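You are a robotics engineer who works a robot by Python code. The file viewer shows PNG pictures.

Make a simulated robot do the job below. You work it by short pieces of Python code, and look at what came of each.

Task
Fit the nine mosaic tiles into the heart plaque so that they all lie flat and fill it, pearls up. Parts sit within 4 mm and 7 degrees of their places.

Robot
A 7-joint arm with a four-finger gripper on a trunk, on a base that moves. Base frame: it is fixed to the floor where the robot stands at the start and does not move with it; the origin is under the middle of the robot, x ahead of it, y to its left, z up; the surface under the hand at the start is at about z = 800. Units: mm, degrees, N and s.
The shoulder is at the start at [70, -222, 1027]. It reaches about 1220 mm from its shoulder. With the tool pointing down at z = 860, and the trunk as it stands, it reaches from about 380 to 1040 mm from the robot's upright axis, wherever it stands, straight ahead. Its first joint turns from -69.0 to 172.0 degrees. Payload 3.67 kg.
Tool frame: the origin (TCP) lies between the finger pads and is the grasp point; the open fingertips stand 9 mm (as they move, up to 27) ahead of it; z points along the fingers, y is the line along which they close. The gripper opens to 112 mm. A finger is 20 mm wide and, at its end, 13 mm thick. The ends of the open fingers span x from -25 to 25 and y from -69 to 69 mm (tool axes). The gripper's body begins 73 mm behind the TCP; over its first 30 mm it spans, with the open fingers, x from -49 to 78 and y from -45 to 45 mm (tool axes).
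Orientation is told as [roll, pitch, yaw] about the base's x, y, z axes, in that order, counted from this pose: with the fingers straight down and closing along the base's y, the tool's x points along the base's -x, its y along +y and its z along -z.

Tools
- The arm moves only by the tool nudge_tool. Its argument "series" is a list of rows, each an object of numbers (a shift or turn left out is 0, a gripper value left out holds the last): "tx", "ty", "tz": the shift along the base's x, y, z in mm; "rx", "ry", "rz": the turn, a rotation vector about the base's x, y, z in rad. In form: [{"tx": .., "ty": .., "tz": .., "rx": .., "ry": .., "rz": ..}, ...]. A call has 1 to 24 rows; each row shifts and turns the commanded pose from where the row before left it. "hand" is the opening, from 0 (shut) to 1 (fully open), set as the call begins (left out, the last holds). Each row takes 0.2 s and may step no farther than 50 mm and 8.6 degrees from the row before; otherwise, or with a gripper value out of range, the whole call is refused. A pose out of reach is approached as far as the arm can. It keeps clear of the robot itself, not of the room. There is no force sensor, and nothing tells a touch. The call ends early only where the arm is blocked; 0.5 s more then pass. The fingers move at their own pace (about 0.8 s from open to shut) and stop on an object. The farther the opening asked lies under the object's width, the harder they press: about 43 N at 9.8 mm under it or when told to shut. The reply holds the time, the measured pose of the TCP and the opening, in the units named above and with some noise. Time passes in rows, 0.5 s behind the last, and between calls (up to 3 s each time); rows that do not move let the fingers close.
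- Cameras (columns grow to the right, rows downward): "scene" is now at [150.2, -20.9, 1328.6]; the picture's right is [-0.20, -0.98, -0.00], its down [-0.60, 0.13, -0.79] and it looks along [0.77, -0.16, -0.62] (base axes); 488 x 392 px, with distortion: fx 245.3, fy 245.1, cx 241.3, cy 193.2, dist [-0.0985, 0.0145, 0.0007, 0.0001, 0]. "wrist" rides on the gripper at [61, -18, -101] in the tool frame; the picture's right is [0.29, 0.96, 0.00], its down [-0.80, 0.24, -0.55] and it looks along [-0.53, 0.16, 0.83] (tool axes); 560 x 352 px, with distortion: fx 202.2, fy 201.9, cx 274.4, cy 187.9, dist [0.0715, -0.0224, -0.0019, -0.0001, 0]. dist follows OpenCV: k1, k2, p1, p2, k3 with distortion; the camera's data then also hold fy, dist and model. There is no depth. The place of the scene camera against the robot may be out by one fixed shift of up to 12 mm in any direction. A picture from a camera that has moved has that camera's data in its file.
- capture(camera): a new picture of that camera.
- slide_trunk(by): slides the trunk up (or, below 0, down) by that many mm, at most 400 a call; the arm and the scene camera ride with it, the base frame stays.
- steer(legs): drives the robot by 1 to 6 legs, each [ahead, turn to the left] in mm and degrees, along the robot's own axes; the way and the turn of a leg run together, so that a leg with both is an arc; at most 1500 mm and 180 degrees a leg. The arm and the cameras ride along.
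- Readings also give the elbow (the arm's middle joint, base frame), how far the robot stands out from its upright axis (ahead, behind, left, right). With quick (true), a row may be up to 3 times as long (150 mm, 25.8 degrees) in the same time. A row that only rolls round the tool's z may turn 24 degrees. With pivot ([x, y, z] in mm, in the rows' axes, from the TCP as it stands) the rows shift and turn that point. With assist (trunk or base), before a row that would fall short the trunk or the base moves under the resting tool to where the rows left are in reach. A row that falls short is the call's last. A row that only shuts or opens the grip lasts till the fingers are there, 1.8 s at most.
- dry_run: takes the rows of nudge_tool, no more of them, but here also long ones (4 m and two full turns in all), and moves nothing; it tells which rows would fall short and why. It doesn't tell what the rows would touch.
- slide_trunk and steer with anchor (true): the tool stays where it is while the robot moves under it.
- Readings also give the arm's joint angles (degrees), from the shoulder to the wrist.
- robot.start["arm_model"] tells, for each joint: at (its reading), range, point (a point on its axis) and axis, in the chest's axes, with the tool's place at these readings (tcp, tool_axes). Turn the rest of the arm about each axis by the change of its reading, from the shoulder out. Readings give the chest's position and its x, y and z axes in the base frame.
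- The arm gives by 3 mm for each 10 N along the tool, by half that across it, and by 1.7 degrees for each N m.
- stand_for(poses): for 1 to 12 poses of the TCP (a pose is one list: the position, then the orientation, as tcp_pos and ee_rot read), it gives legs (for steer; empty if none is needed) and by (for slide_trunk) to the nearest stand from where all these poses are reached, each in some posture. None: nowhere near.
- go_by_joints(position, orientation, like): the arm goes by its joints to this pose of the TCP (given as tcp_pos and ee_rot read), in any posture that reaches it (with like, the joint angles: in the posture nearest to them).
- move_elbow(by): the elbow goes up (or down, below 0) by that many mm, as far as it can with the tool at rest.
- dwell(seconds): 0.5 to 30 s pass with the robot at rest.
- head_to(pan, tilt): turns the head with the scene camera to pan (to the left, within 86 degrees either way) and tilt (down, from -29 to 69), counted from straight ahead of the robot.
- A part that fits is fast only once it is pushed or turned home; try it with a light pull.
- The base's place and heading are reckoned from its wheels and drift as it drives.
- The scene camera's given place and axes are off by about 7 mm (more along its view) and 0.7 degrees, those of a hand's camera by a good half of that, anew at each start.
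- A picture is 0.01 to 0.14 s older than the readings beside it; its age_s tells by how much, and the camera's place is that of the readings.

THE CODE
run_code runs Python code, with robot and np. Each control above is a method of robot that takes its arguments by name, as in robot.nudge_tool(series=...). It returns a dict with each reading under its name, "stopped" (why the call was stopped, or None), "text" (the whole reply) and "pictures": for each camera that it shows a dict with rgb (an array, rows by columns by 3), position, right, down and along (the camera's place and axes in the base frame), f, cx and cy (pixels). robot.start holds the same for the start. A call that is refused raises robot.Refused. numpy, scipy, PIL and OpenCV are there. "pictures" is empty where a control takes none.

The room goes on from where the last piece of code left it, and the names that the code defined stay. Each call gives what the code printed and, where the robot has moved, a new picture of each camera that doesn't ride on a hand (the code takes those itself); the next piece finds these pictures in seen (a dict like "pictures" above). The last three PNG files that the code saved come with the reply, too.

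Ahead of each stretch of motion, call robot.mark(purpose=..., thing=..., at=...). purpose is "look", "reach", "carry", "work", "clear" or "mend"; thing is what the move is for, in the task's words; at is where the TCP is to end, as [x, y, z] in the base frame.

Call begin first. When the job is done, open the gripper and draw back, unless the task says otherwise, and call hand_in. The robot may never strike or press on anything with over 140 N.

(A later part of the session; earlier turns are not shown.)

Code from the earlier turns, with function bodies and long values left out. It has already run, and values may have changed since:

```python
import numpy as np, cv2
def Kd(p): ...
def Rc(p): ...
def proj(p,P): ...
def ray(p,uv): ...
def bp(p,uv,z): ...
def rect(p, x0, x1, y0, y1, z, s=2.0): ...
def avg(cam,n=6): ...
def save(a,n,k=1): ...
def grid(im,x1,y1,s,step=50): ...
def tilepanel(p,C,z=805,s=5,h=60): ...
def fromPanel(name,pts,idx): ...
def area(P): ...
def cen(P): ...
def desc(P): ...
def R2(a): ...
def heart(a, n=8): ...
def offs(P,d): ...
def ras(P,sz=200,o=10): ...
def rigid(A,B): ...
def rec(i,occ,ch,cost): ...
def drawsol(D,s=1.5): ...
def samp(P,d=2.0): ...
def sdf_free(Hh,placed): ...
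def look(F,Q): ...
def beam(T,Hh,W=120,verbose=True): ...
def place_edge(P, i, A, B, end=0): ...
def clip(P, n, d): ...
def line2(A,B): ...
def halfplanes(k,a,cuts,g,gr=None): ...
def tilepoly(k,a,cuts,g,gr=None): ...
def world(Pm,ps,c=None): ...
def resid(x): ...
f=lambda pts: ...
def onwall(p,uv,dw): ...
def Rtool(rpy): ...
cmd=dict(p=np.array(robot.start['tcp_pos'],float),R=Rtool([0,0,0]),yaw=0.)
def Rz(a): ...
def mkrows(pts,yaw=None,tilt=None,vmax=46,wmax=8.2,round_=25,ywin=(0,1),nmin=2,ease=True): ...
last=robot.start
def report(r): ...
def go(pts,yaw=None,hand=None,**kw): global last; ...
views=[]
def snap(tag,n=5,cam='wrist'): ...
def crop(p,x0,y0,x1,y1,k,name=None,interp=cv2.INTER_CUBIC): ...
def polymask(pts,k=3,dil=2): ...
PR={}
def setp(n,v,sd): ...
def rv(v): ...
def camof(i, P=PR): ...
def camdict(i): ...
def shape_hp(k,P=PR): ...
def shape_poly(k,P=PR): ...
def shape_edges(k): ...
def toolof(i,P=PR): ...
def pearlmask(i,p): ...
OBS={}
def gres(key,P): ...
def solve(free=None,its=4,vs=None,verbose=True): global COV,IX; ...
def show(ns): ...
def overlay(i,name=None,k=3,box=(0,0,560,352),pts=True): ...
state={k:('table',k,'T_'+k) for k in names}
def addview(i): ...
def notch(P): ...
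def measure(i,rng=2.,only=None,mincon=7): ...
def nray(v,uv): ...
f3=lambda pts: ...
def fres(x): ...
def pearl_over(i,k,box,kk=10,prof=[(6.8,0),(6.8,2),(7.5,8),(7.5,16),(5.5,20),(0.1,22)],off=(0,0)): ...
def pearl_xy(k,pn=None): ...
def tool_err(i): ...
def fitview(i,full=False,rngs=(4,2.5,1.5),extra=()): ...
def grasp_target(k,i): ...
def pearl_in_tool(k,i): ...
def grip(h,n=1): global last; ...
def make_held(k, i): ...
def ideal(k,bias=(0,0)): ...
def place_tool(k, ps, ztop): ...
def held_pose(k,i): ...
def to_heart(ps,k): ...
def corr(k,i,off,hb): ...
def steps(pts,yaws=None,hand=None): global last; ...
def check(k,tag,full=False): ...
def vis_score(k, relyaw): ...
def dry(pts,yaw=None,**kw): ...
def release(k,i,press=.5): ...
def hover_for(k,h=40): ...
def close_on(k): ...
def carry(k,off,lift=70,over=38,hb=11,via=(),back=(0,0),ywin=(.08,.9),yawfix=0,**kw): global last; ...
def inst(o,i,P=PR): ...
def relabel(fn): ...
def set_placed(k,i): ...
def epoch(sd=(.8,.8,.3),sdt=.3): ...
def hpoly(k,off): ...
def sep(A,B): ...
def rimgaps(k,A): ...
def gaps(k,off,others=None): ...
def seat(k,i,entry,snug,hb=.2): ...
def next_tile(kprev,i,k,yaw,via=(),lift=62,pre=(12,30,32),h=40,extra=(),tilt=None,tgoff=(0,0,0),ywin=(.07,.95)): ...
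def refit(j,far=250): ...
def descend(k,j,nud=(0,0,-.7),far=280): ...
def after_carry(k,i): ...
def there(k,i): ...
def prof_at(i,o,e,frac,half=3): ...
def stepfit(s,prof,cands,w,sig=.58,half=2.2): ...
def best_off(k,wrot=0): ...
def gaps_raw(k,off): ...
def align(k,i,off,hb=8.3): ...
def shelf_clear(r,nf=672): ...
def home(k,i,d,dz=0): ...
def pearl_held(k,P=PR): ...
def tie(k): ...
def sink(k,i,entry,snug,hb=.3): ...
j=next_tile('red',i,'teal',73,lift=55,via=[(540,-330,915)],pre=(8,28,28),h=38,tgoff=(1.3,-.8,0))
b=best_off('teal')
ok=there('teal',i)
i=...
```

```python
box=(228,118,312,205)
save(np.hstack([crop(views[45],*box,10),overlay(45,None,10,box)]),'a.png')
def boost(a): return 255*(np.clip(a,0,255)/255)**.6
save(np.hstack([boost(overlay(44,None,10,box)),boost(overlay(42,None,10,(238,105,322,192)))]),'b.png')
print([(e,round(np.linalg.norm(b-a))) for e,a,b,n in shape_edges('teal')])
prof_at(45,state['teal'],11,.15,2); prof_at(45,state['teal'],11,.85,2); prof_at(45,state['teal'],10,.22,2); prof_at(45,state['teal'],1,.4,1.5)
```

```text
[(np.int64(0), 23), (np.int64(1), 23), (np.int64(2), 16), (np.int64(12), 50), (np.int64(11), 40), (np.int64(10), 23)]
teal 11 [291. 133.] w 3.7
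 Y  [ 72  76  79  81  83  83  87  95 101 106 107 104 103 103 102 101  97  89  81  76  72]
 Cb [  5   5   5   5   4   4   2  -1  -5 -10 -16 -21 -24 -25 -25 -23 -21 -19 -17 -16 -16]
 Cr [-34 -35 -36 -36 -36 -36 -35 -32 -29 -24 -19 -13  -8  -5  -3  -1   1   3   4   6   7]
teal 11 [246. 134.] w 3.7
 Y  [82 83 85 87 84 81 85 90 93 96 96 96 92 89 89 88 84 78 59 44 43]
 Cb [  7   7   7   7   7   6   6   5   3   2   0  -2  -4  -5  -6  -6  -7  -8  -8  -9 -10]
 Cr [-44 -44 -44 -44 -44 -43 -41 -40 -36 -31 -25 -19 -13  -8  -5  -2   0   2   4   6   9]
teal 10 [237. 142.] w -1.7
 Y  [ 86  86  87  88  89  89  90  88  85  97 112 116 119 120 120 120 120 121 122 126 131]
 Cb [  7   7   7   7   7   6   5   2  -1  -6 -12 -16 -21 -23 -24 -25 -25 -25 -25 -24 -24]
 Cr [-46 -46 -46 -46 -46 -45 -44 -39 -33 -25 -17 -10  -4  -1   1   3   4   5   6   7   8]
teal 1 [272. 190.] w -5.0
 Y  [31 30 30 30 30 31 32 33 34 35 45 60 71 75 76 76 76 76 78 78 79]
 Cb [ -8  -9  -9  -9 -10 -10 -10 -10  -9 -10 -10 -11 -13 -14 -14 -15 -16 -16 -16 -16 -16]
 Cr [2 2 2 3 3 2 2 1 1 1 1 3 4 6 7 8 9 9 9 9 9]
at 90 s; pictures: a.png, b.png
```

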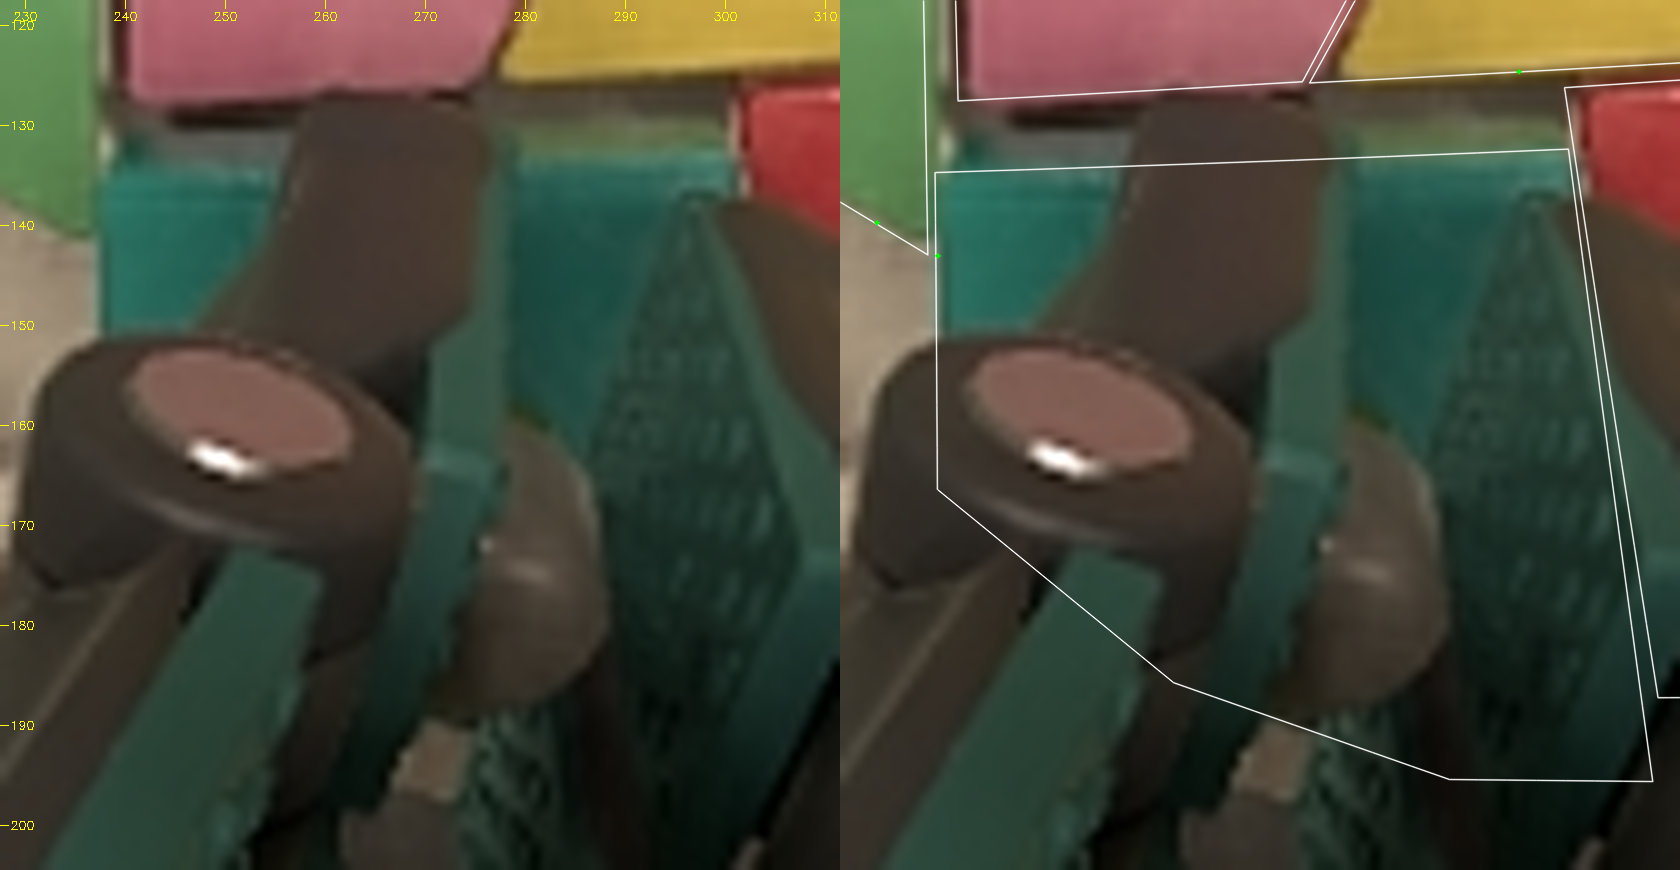

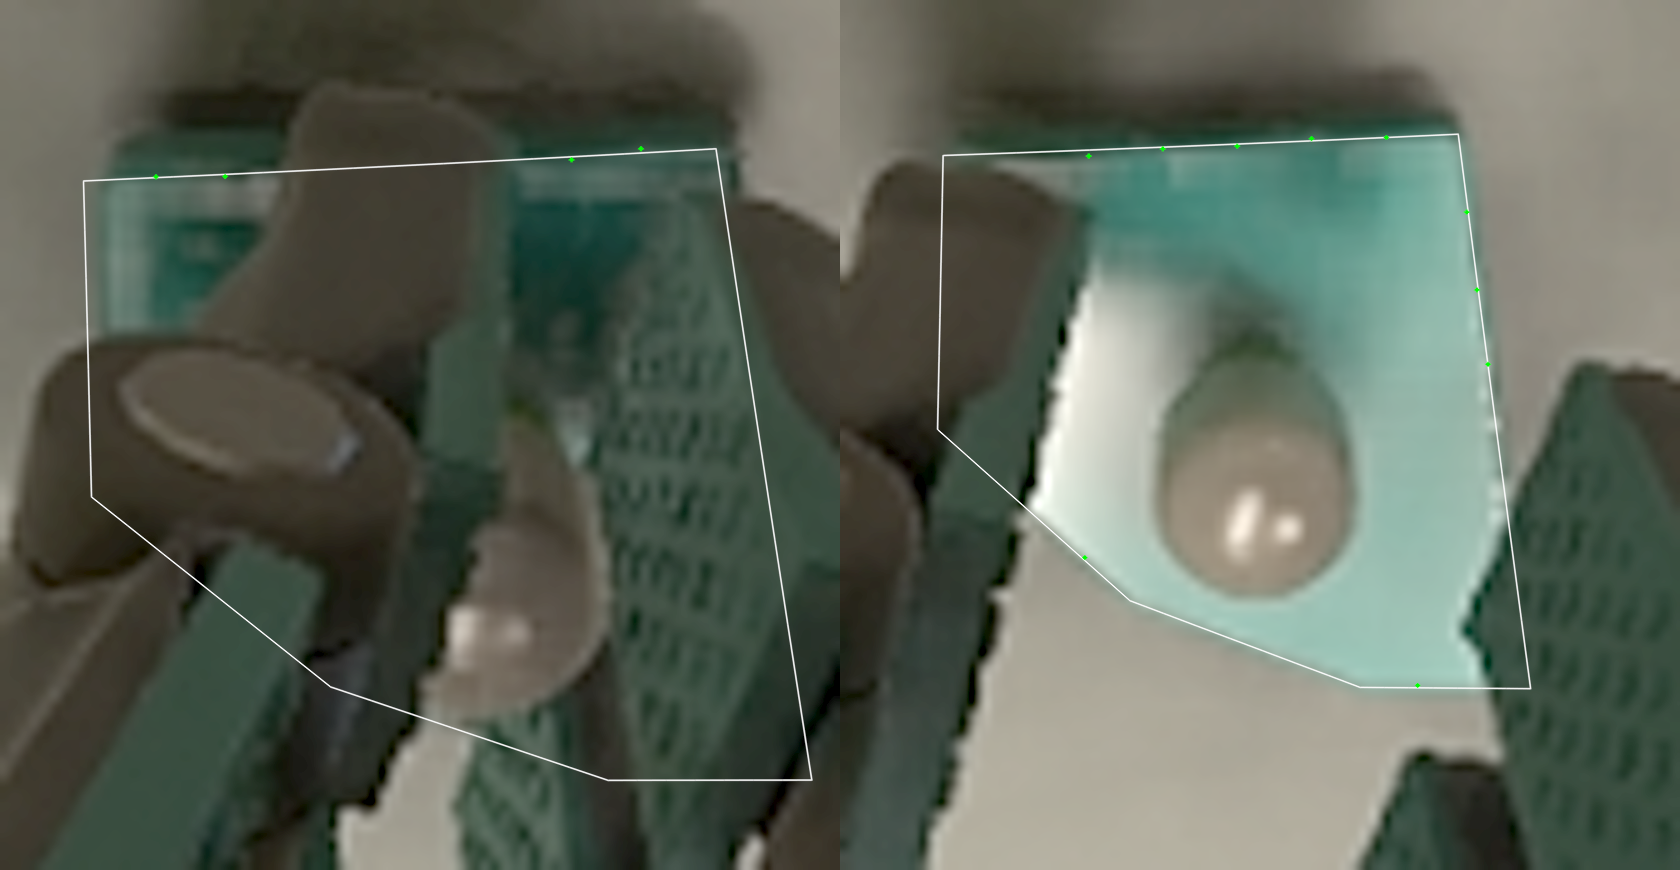

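```python
# two hand-read edge positions on the held teal tile
def manual_edge(i,o,e,frac,ds,sg=.3):
    p=camdict(i); R,t,h,_=inst(o,i); K,dist=Kd(p)
    for e2,a,b,n in shape_edges(o[1]):
        if e2==e: break
    X=np.c_[a+(b-a)*(frac+np.array([-.02,0,.02]))[:,None],np.zeros(3)]@R.T+t; U=proj(p,X); tg=U[2]-U[0]; tg/=np.linalg.norm(tg); n2=np.array([tg[1],-tg[0]])
    if (proj(p,X[1]+np.r_[n,0]@R.T)-U[1])@n2<0: n2=-n2
    u=U[1]+ds*n2; row=np.array([[e,0,u[0],u[1],sg,n2[0],n2[1]]]); d=nray(p,u)
    if (i,o) in OBS: row=np.vstack([OBS[(i,o)][0],row]); d=np.vstack([OBS[(i,o)][1],d])
    OBS[(i,o)]=(row,d)
o=state['teal']; manual_edge(45,o,11,.15,-.6); manual_edge(45,o,11,.85,-.5); manual_edge(45,o,10,.3,-.45)
for key in [k for k in OBS if k[0] in(43,44)]: OBS.pop(key)
solve(its=2); show(['H_teal']); i=45
off=to_heart(held_pose('teal',i)[0],'teal'); b=best_off('teal'); print(off,b,gaps('teal',b))
i=align('teal',i,b-[.5,.4,0],hb=8.7)
```

```text
n 4374 med|r| 0.23 out 0.001
H_teal [  3.88   0.34 -29.26   0.21   0.34 -39.65] +- [0.2  0.19 0.24 0.4  0.39 0.51]
[-0.50040807  0.83760551 -1.03361405] [-0.52008676  0.30184362  0.08912317] {'r9': 1.45, 'r10': 1.29, 'r11': 1.08, 'r12': 3.6, 'green': 1.78, 'pink': 1.24, 'red': 1.35, 'yellow': 1.1}
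t 91.0 stop None tcp [779.6, 203.6, 859.8] cmd [779.2 202.1 859.5] rot [0.0, 0.0, -21.3] -21.1 open 11.4 elbow [541.0, -184.1, 1244.9] j [116.8, -0.9, 56.8, 77.0, -53.4, -67.8, 83.6] chest [0.8, -0.2, 1026.3]
teal aligned 46 cam in tool [ 62.7 -17.3 -99.8] age 0.035 sd [0. 0. 0.]
view 46 V [-0.51 -0.14  0.42 -0.26  0.1  -0.09] tool-cmd [-1.7   1.59 -0.58] [-0.51  0.14 -0.38]
>> offset [-1.   -0.01 -0.06] bottom over floor [8.26] tilt [-0.19  0.38]
{'r9': 2.0, 'r10': 1.84, 'r11': 1.56, 'r12': 3.96, 'green': 2.0, 'pink': 0.67, 'red': 0.96, 'yellow': 0.63}
at 91 s; pictures: scene
```

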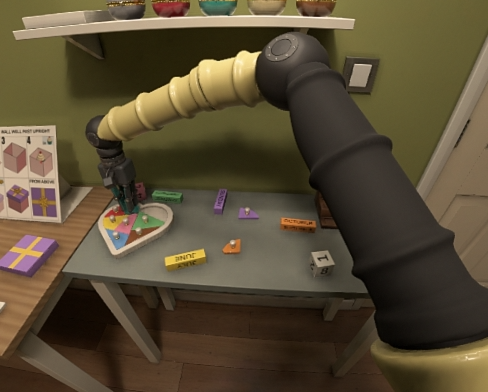

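```python
i=sink('teal',i,(-.55,.3,.05),(-.85,.4,.05))
```

```text
entry {'r9': 1.49, 'r10': 1.32, 'r11': 1.09, 'r12': 3.6, 'green': 1.82, 'pink': 1.21, 'red': 1.3, 'yellow': 1.09} snug {'r9': 1.77, 'r10': 1.51, 'r11': 1.18, 'r12': 3.56, 'green': 2.11, 'pink': 1.14, 'red': 0.99, 'yellow': 1.02}
t 92.1 stop None tcp [778.7, 203.1, 851.1] cmd [779.6 202.1 851.5] rot [0.0, 0.0, -21.2] -21.0 open 11.4 elbow [541.6, -182.4, 1237.7] j [116.5, -1.1, 56.3, 76.9, -53.5, -67.2, 83.6] chest [0.7, -0.2, 1026.3]
teal down 47 cam in tool [  61.8  -15.4 -100.7] age 0.024 sd [0. 0. 0.]
view 47 V [-0.9  -0.15  0.25 -0.29  0.06 -0.1 ] tool-cmd [-1.96  2.28 -0.62] [-0.53  0.17 -0.49]
>> offset [-1.58  0.49 -0.06] bottom over floor [0.26] tilt [-0.2   0.41]
{'r9': 2.48, 'r10': 2.05, 'r11': 1.47, 'r12': 3.58, 'green': 2.77, 'pink': 0.8, 'red': 0.24, 'yellow': 0.75}
at 92 s; pictures: scene, a.png, b.png
```

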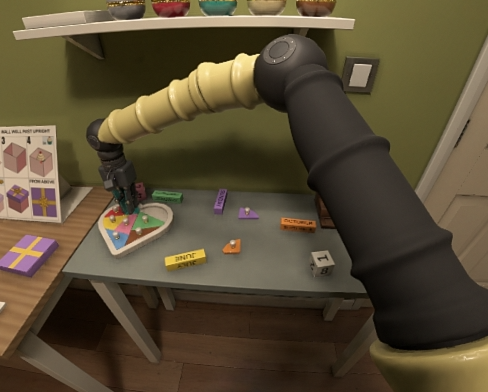

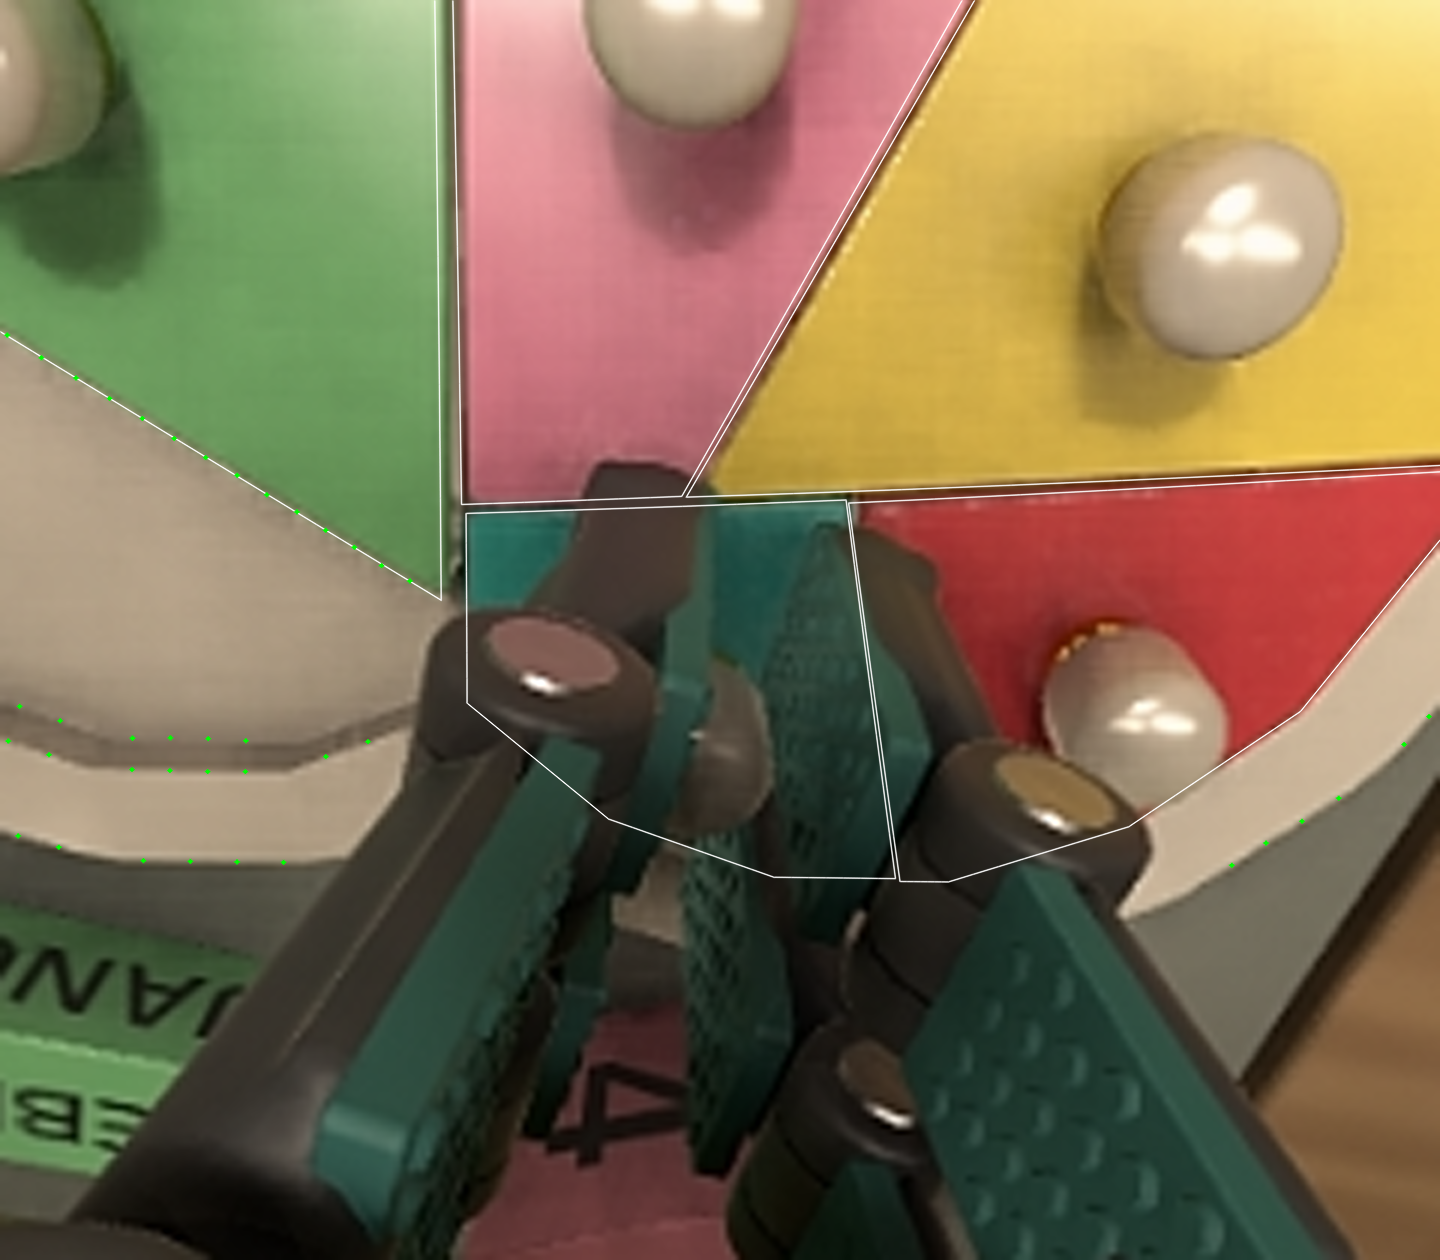

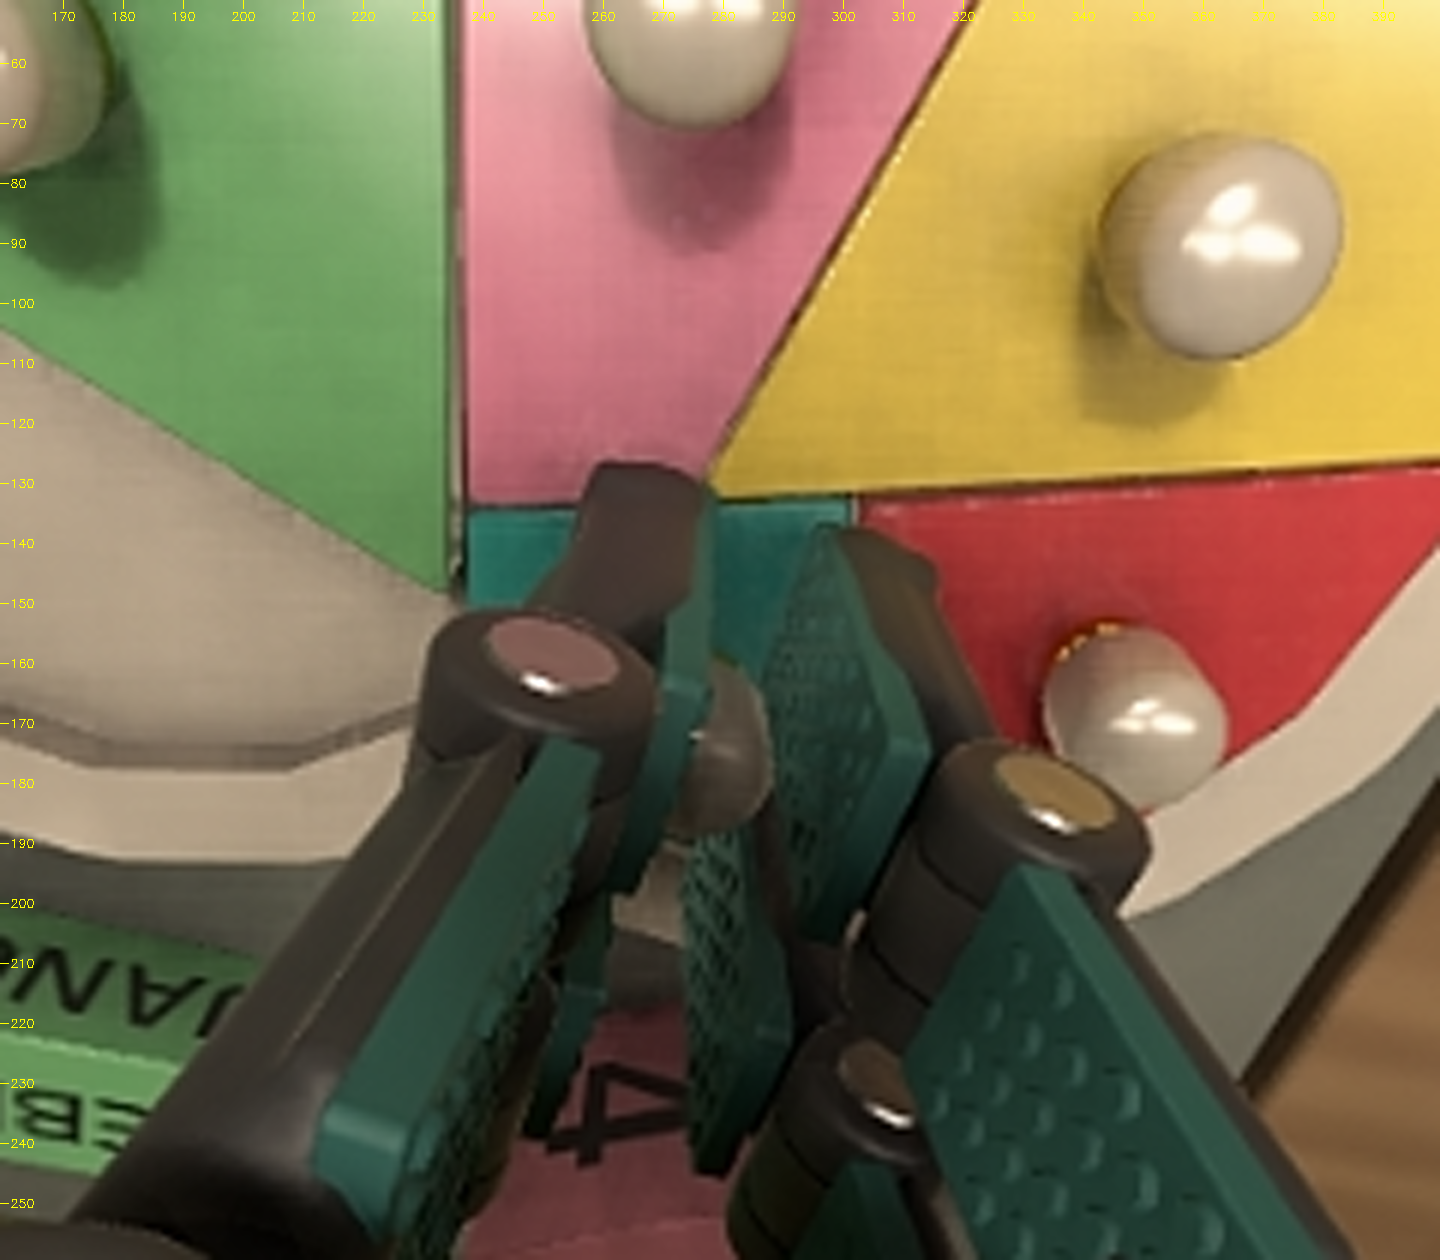

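```python
j=next_tile('teal',i,'purple',-39,lift=50,pre=(0,28,16),h=36,tgoff=(1.,-.6,0))
print('shelf',shelf_clear(last)); refit(j,300); overlay(j,'c.png'); pt=pearl_in_tool('purple',j)
b=best_off('purple'); print(b,gaps('purple',b))
for o in [(0,0,0),(-1,1.5,0),(-1,2,0),(-.5,-.5,0),(0,-.7,0),(-.8,-1,0)]: print(o,gaps('purple',o))
if len(OBS[(j,state['purple'])][0])>8 and np.hypot(pt[0],pt[1])<6:
    i=descend('purple',j,(-.3,0,0),far=300); print(there('purple',i))
```

```text
t 93.1 stop None tcp [779.0, 203.0, 850.8] cmd [779.6 202.1 851.5] rot [-0.1, 0.1, -21.0] -21.0 open 30.4 elbow [541.6, -182.4, 1237.7] j [116.4, -1.1, 56.3, 76.9, -53.5, -67.2, 83.3] chest [0.6, -0.2, 1026.3]
11 rows t 95.8 stop None tcp [701.0, -148.5, 869.4] cmd [ 703.2 -151.7  872.2] rot [-0.1, 0.1, -38.8] -39.0 open 30.4 elbow [428.2, -480.0, 1308.8] j [131.4, 32.7, 42.8, 109.2, -60.9, -61.8, 93.3] chest [0.4, -0.3, 1026.6]
over purple 48 cam in tool [  60.7  -18.7 -103.3] age 0.023 sd [0. 0. 0.]
n 4676 med|r| 0.24 out 0.001
n 4676 med|r| 0.24 out 0.001
view 48 V [-0.32  1.23  0.1   0.14  0.02  0.01] tool-cmd [-3.08  3.68 -0.63] [0.01 0.3  0.1 ]
[-2.41 -1.04 63.66]
shelf 39.0
n 4676 med|r| 0.24 out 0.001
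[-0.94432017  0.27872075 -0.2748773 ] {'r2': 1.9, 'r3': 2.03, 'r4': 2.0, 'r5': 1.81, 'r6': 1.6, 'green': 1.57}
(0, 0, 0) {'r2': 1.05, 'r3': 1.05, 'r4': 1.05, 'r5': 1.05, 'r6': 1.05, 'green': 2.21}
(-1, 1.5, 0) {'r2': 2.85, 'r3': 2.72, 'r4': 2.33, 'r5': 1.74, 'r6': 1.05, 'green': 1.85}
(-1, 2, 0) {'r2': 3.27, 'r3': 2.99, 'r4': 2.42, 'r5': 1.64, 'r6': 0.77, 'green': 2.04}
(-0.5, -0.5, 0) {'r2': 0.91, 'r3': 1.19, 'r4': 1.44, 'r5': 1.64, 'r6': 1.75, 'green': 1.56}
(0, -0.7, 0) {'r2': 0.47, 'r3': 0.66, 'r4': 0.92, 'r5': 1.19, 'r6': 1.44, 'green': 1.95}
(-0.8, -1, 0) {'r2': 0.66, 'r3': 1.16, 'r4': 1.64, 'r5': 2.03, 'r6': 2.27, 'green': 1.09}
move [  0.7  -2.3 -35.4]
t 96.9 stop None tcp [703.0, -153.2, 837.5] cmd [ 703.9 -154.1  836.9] rot [-0.2, 0.1, -38.8] -39.0 open 30.4 elbow [436.9, -478.5, 1290.7] j [129.2, 32.3, 41.4, 109.4, -63.1, -59.1, 94.1] chest [-0.7, -0.4, 1027.3]
at purple 49 cam in tool [  61.3  -17.7 -101.9] age 0.045 sd [0. 0. 0.]
n 4683 med|r| 0.24 out 0.001
n 4683 med|r| 0.24 out 0.001
view 49 V [-0.76  0.79 -0.66  0.09  0.1   0.02] tool-cmd [-1.85  2.13  0.8 ] [-0.    0.27  0.09]
[ 1.61  0.66 29.72]
edges 7 colour [121.  87. 127.] [ 1.61  0.66 29.72]
True
at 97 s; pictures: scene, c.png, a.png
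```

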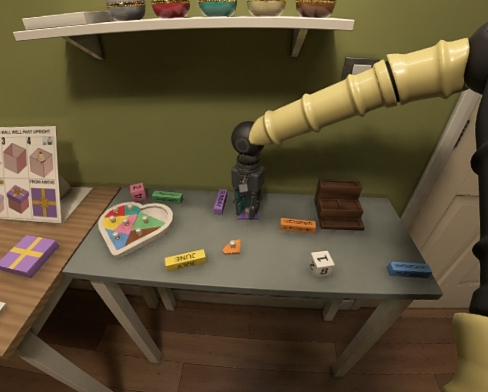

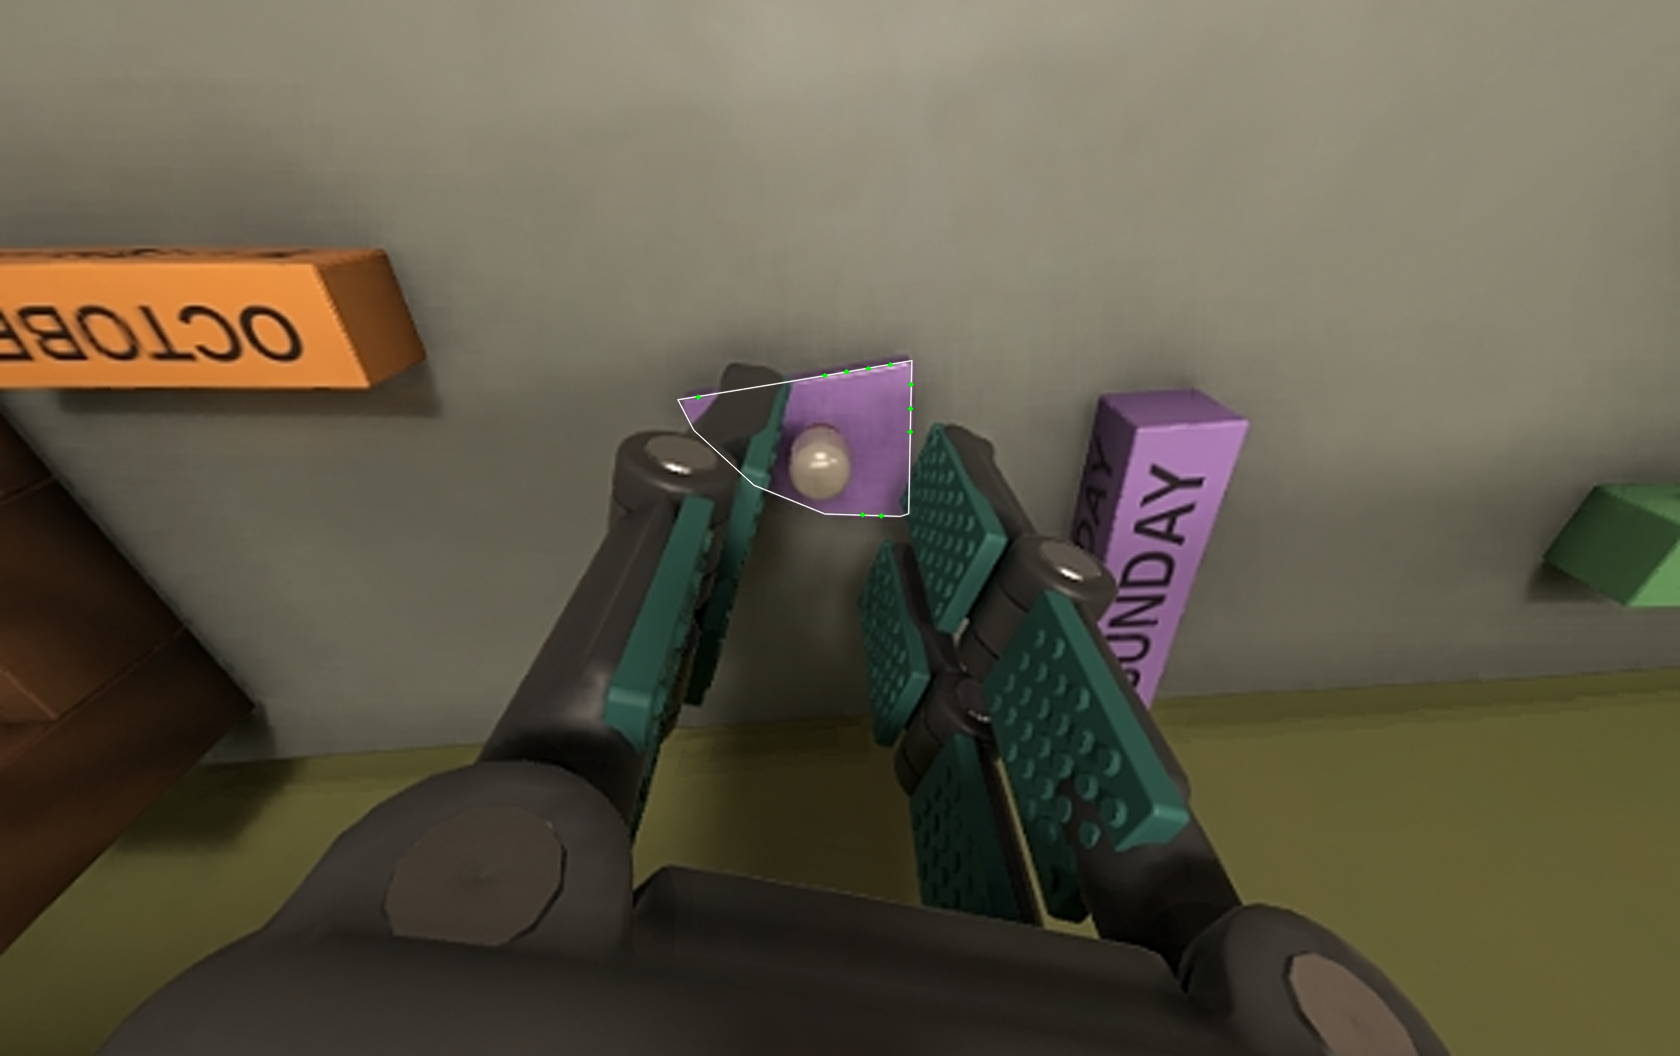

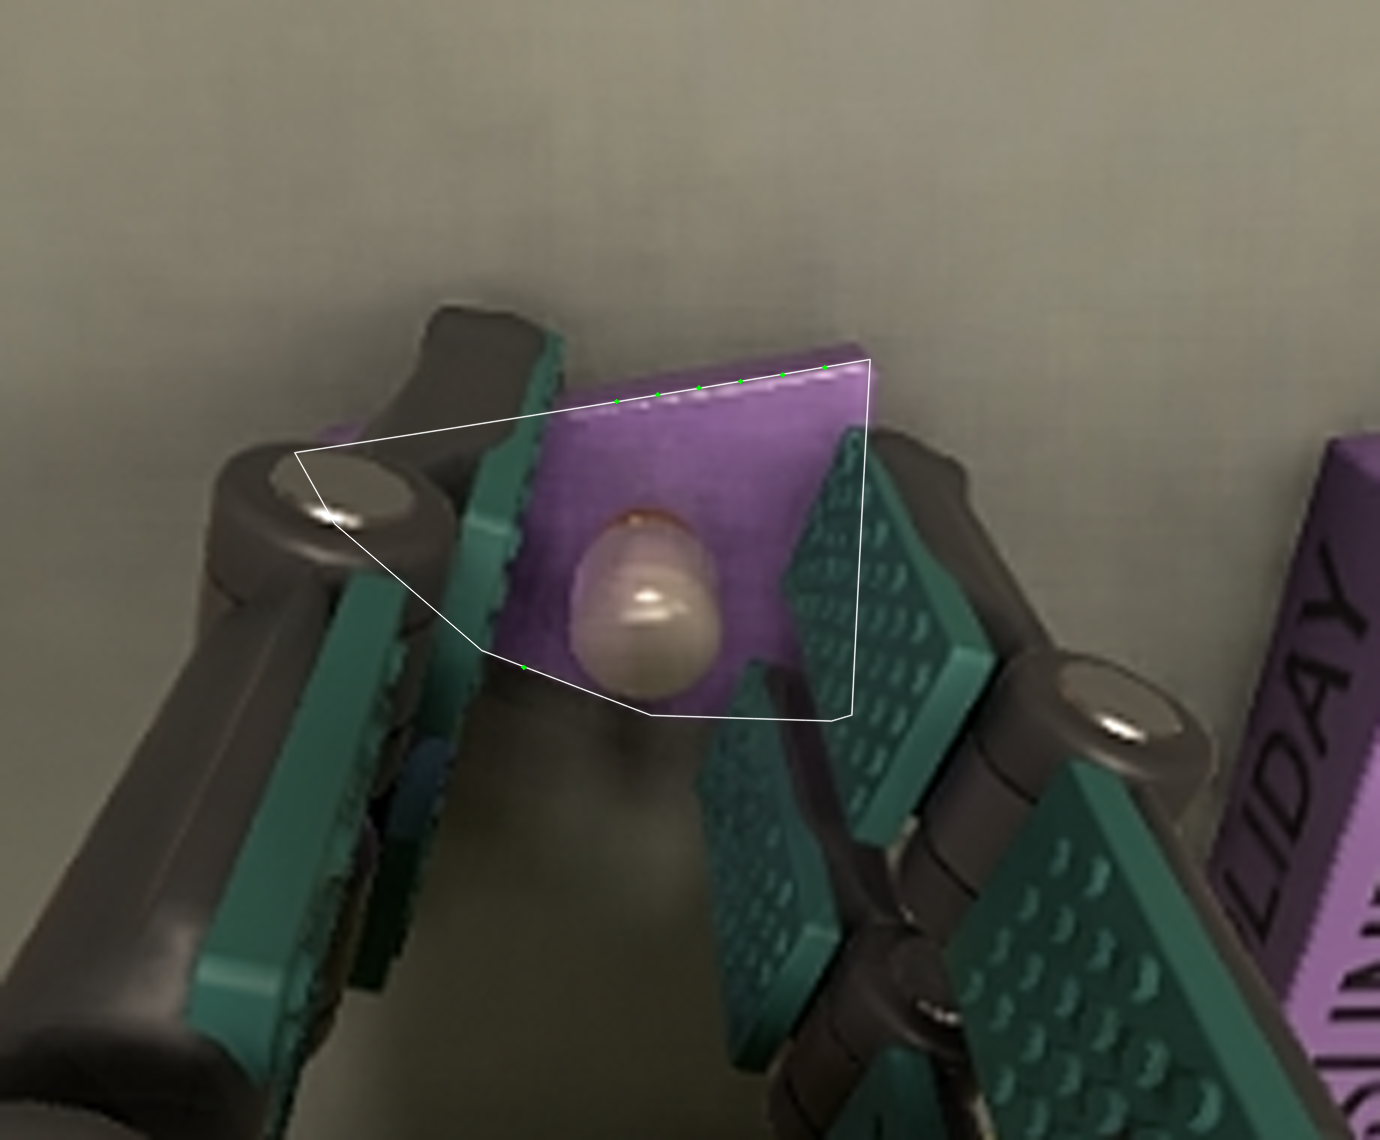

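```python
Rt,tt=toolof(i); d=Rt@np.array([2.0,.4,1.2]); steps([cmd['p']+d*.8,cmd['p']+d])
snap('at purple 2'); i=len(views)-1; addview(i); views[i]['far']=300; fitview(i); pt=pearl_in_tool('purple',i); print(pt)
EP=np.array([-2.3,1.9,0.])
if abs(pt[0]+.5)<1.5:
    i=close_on('purple'); views[i]['far']=300; measure(i,1.5); tie('purple'); solve(its=2); print(PR['pp'],pearl_held('purple')); overlay(i,'c.png',8,(210,105,340,215))
    if 9<last['opening']<13:
        i=carry('purple',(-1.2,.8),lift=58,over=30)
        after_carry('purple',i)
```

```text
t 97.6 stop None tcp [700.9, -150.8, 836.2] cmd [ 702.6 -152.5  835.7] rot [-0.2, 0.1, -38.8] -39.0 open 30.4 elbow [440.5, -476.1, 1293.6] j [129.2, 32.1, 41.3, 109.6, -63.2, -58.9, 94.4] chest [-0.7, -0.3, 1027.3]
at purple 2 50 cam in tool [  62.3  -17.9 -101. ] age 0.048 sd [0. 0. 0.]
view 50 V [ 0.29 -0.06  0.11 -0.01 -0.03 -0.  ] tool-cmd [-2.35  2.42  0.67] [-0.09  0.21  0.15]
[-0.9   0.36 28.39]
t 98.2 stop None tcp [701.1, -151.0, 836.0] cmd [ 702.6 -152.5  835.7] rot [-0.2, 0.1, -38.8] -39.0 open 11.5 elbow [436.9, -475.6, 1293.2] j [129.2, 32.1, 41.3, 109.6, -63.2, -58.9, 94.3] chest [-0.7, -0.4, 1027.2]
purple closed 51 cam in tool [  62.2  -18.  -101. ] age 0.051 sd [0. 0. 0.]
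moved by [-0.16  0.12 -1.5 ] held [  4.04   2.67 -28.15   0.2   -0.12   2.23] pearl [0.41 0.65] n 6
n 4695 med|r| 0.24 out 0.001
[0.5346443  0.59202072] [0.51079388 0.60249158]
to [740.7 111.4 860.5] -63.4
12 rows t 100.9 stop None tcp [740.7, 113.0, 859.6] cmd [740.7 111.4 860.5] rot [0.1, 0.3, -63.2] -63.3 open 11.5 elbow [508.8, -245.3, 1309.2] j [125.4, 5.5, 48.4, 91.6, -48.8, -58.7, 123.9] chest [0.0, -0.0, 1026.7]
purple over place 52 cam in tool [  62.2  -19.  -101.6] age 0.03 sd [0. 0. 0.]
n 4770 med|r| 0.24 out 0.001
n 4771 med|r| 0.24 out 0.001
view 52 V [-0.8  -0.2  -0.26  0.04  0.09  0.11] tool-cmd [-2.35  1.94 -0.6 ] [0.3  0.14 0.03]
>> offset [-1.66  0.09  0.31] bottom over floor [10.37] tilt [ 0.28 -0.08]
{'green': array([-1.05, -1.09, -0.67]), 'pink': array([-0.93,  0.14,  0.24]), 'red': array([-0.93,  0.52,  0.25]), 'blue': array([-0.9 ,  0.37, -0.37]), 'brown': array([-0.6 , -0.61,  0.06]), 'yellow': array([-0.46,  0.24, -0.3 ]), 'teal': array([-1.56,  0.47, -0.06])}
a [117.64] +- [0.11]
g [0.49] +- [0.03]
hp [619.03 221.92 -61.09] +- [0.58 0.66 0.15]
zr [820.76] +- [0.29]
wi [0.54] +- [0.05]
H_purple [  4.12   2.61 -28.14   0.19  -0.12   2.46] +- [0.22 0.2  0.24 0.39 0.4  0.56]
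{'r2': 1.87, 'r3': 2.29, 'r4': 2.59, 'r5': 2.64, 'r6': 2.44, 'green': 0.58}
at 101 s; pictures: scene, c.png, a.png, b.png
```

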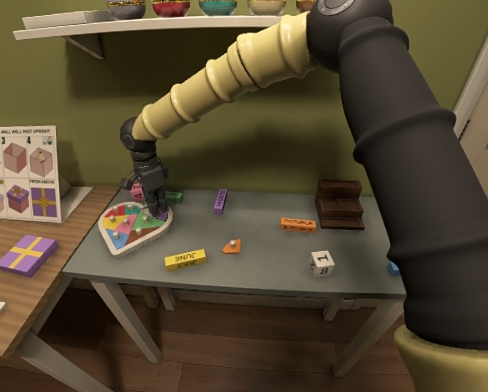

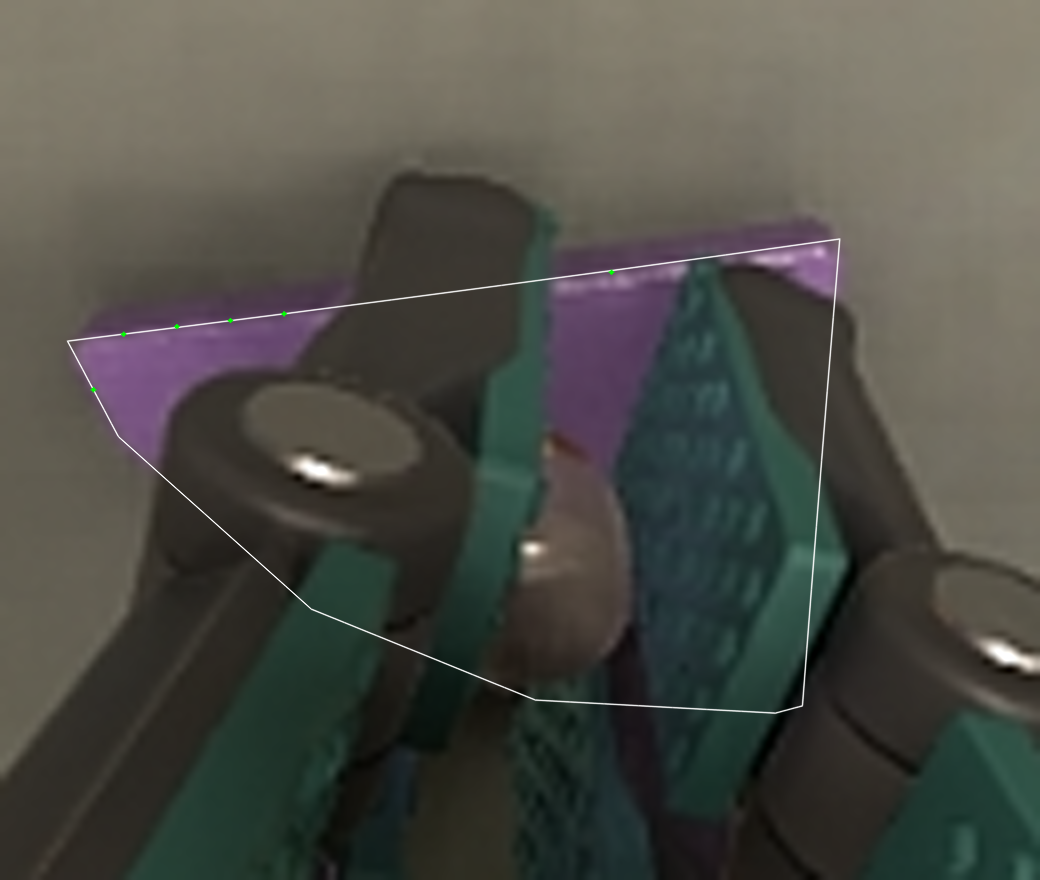

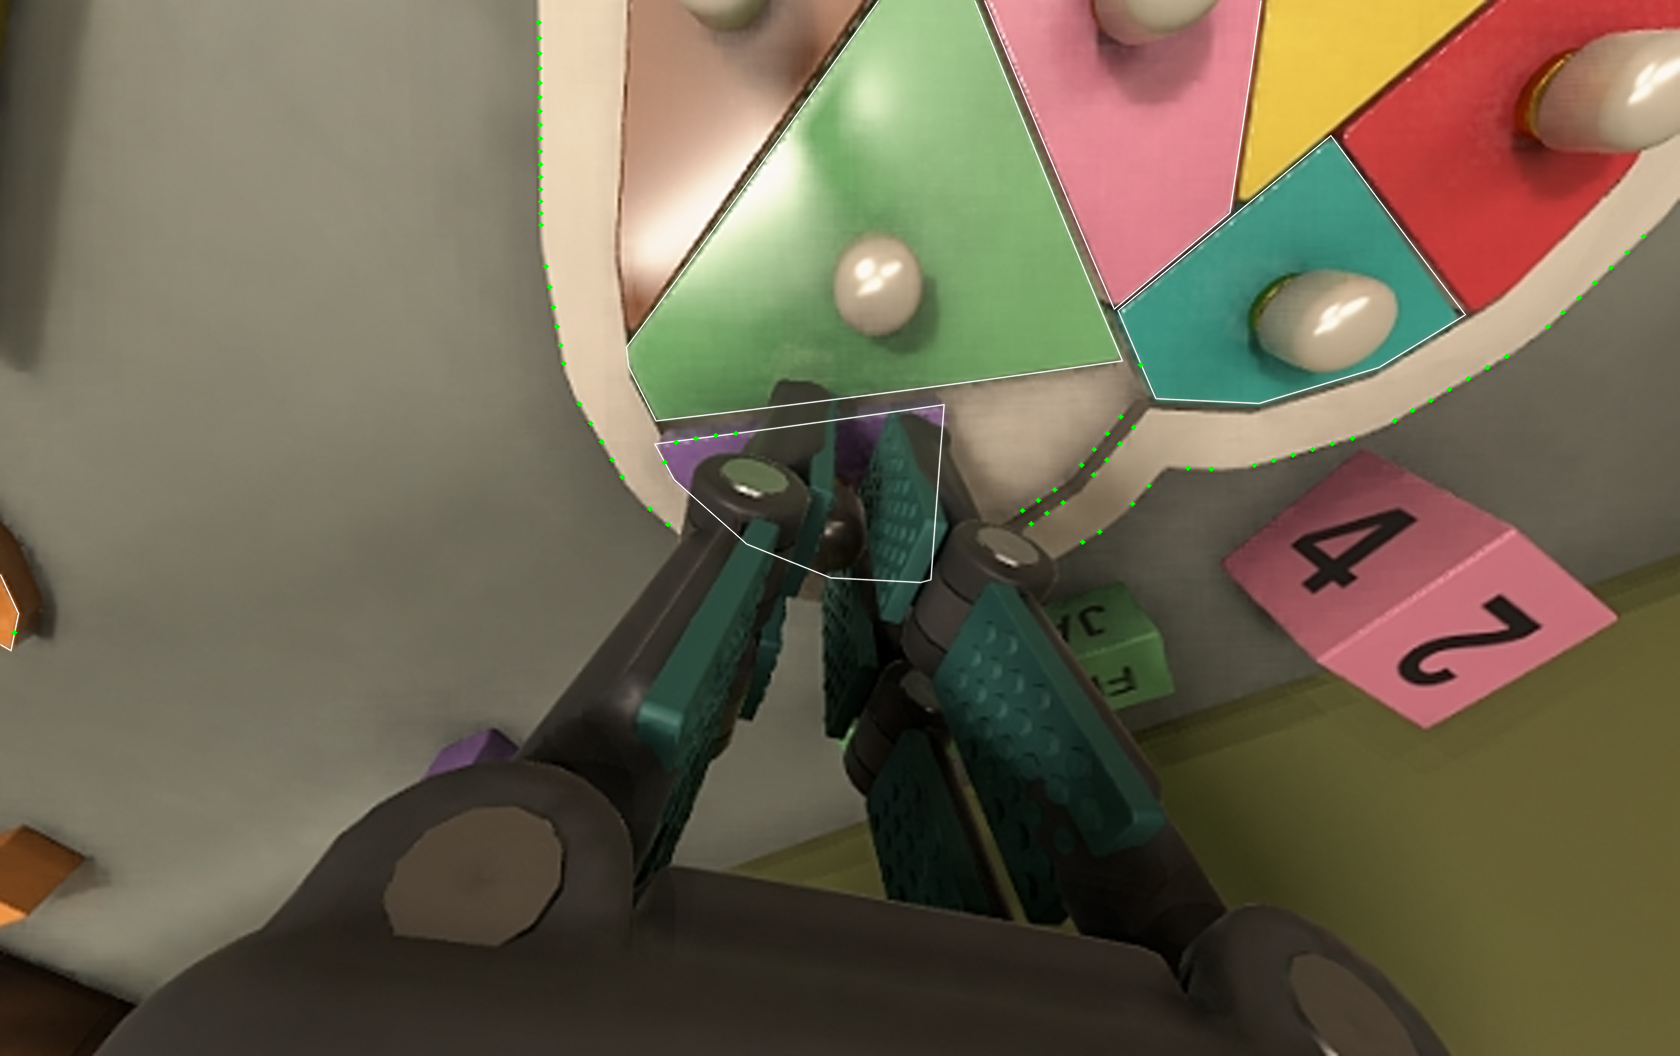

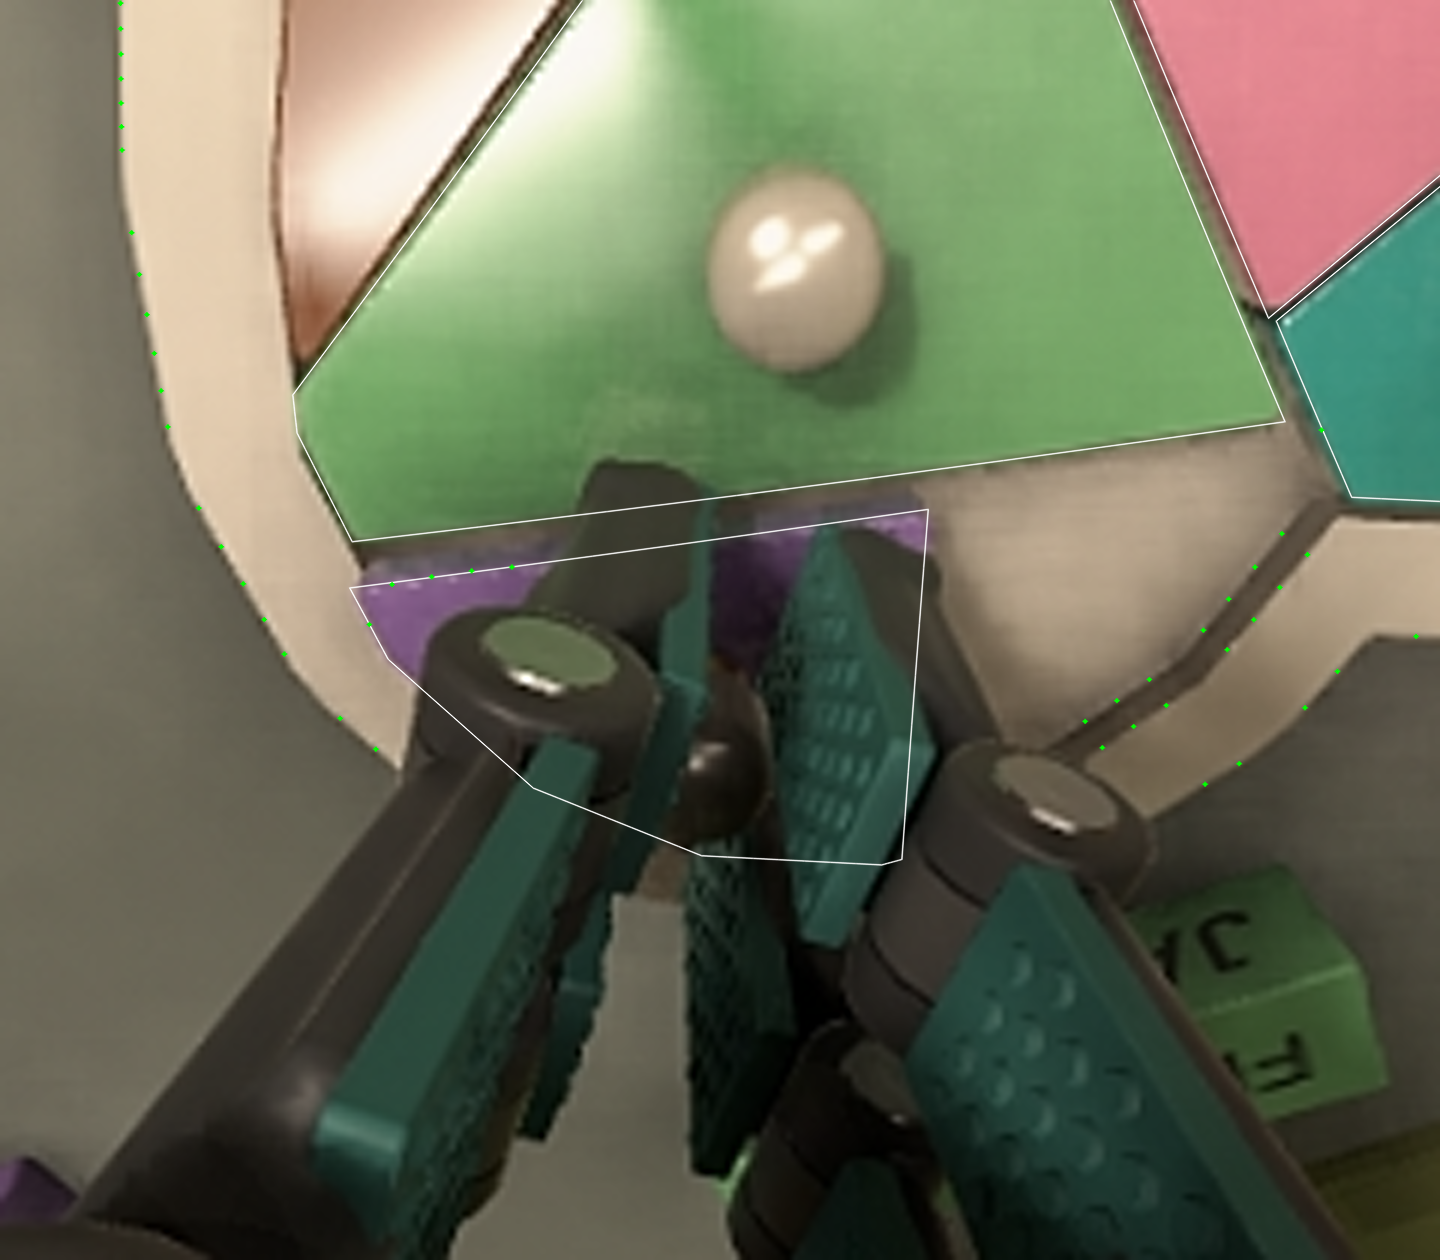

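```python
i=seat('purple',i,(-1.05,.3,-.2),(-1.,-1.3,-.2),hb=.4)
overlay(i,'a.png',6,(160,50,400,260)); crop(views[i],160,50,400,260,6,'b.png');
```

```text
entry {'r2': 1.93, 'r3': 2.09, 'r4': 2.09, 'r5': 1.91, 'r6': 1.67, 'green': 1.46} snug {'r2': 0.57, 'r3': 1.16, 'r4': 1.72, 'r5': 2.18, 'r6': 2.52, 'green': 0.9}
t 102.3 stop None tcp [739.2, 111.1, 851.4] cmd [739.8 110.2 850.5] rot [0.2, 0.3, -63.8] -63.8 open 11.5 elbow [508.8, -247.2, 1302.3] j [124.8, 5.5, 48.2, 91.8, -49.4, -58.1, 124.7] chest [0.7, 0.0, 1026.6]
purple down 53 cam in tool [  61.6  -18.3 -101.5] age 0.052 sd [0. 0. 0.]
view 53 V [ 0.03  0.4  -0.92 -0.03  0.06  0.08] tool-cmd [-1.47  1.53  0.44] [ 0.25  0.16 -0.05]
>> offset [-0.19 -0.76 -0.28] bottom over floor [1.44] tilt [ 0.23 -0.06]
{'r2': 0.6, 'r3': 0.8, 'r4': 1.03, 'r5': 1.25, 'r6': 1.52, 'green': 1.89}
at 102 s; pictures: scene, a.png, b.png
```

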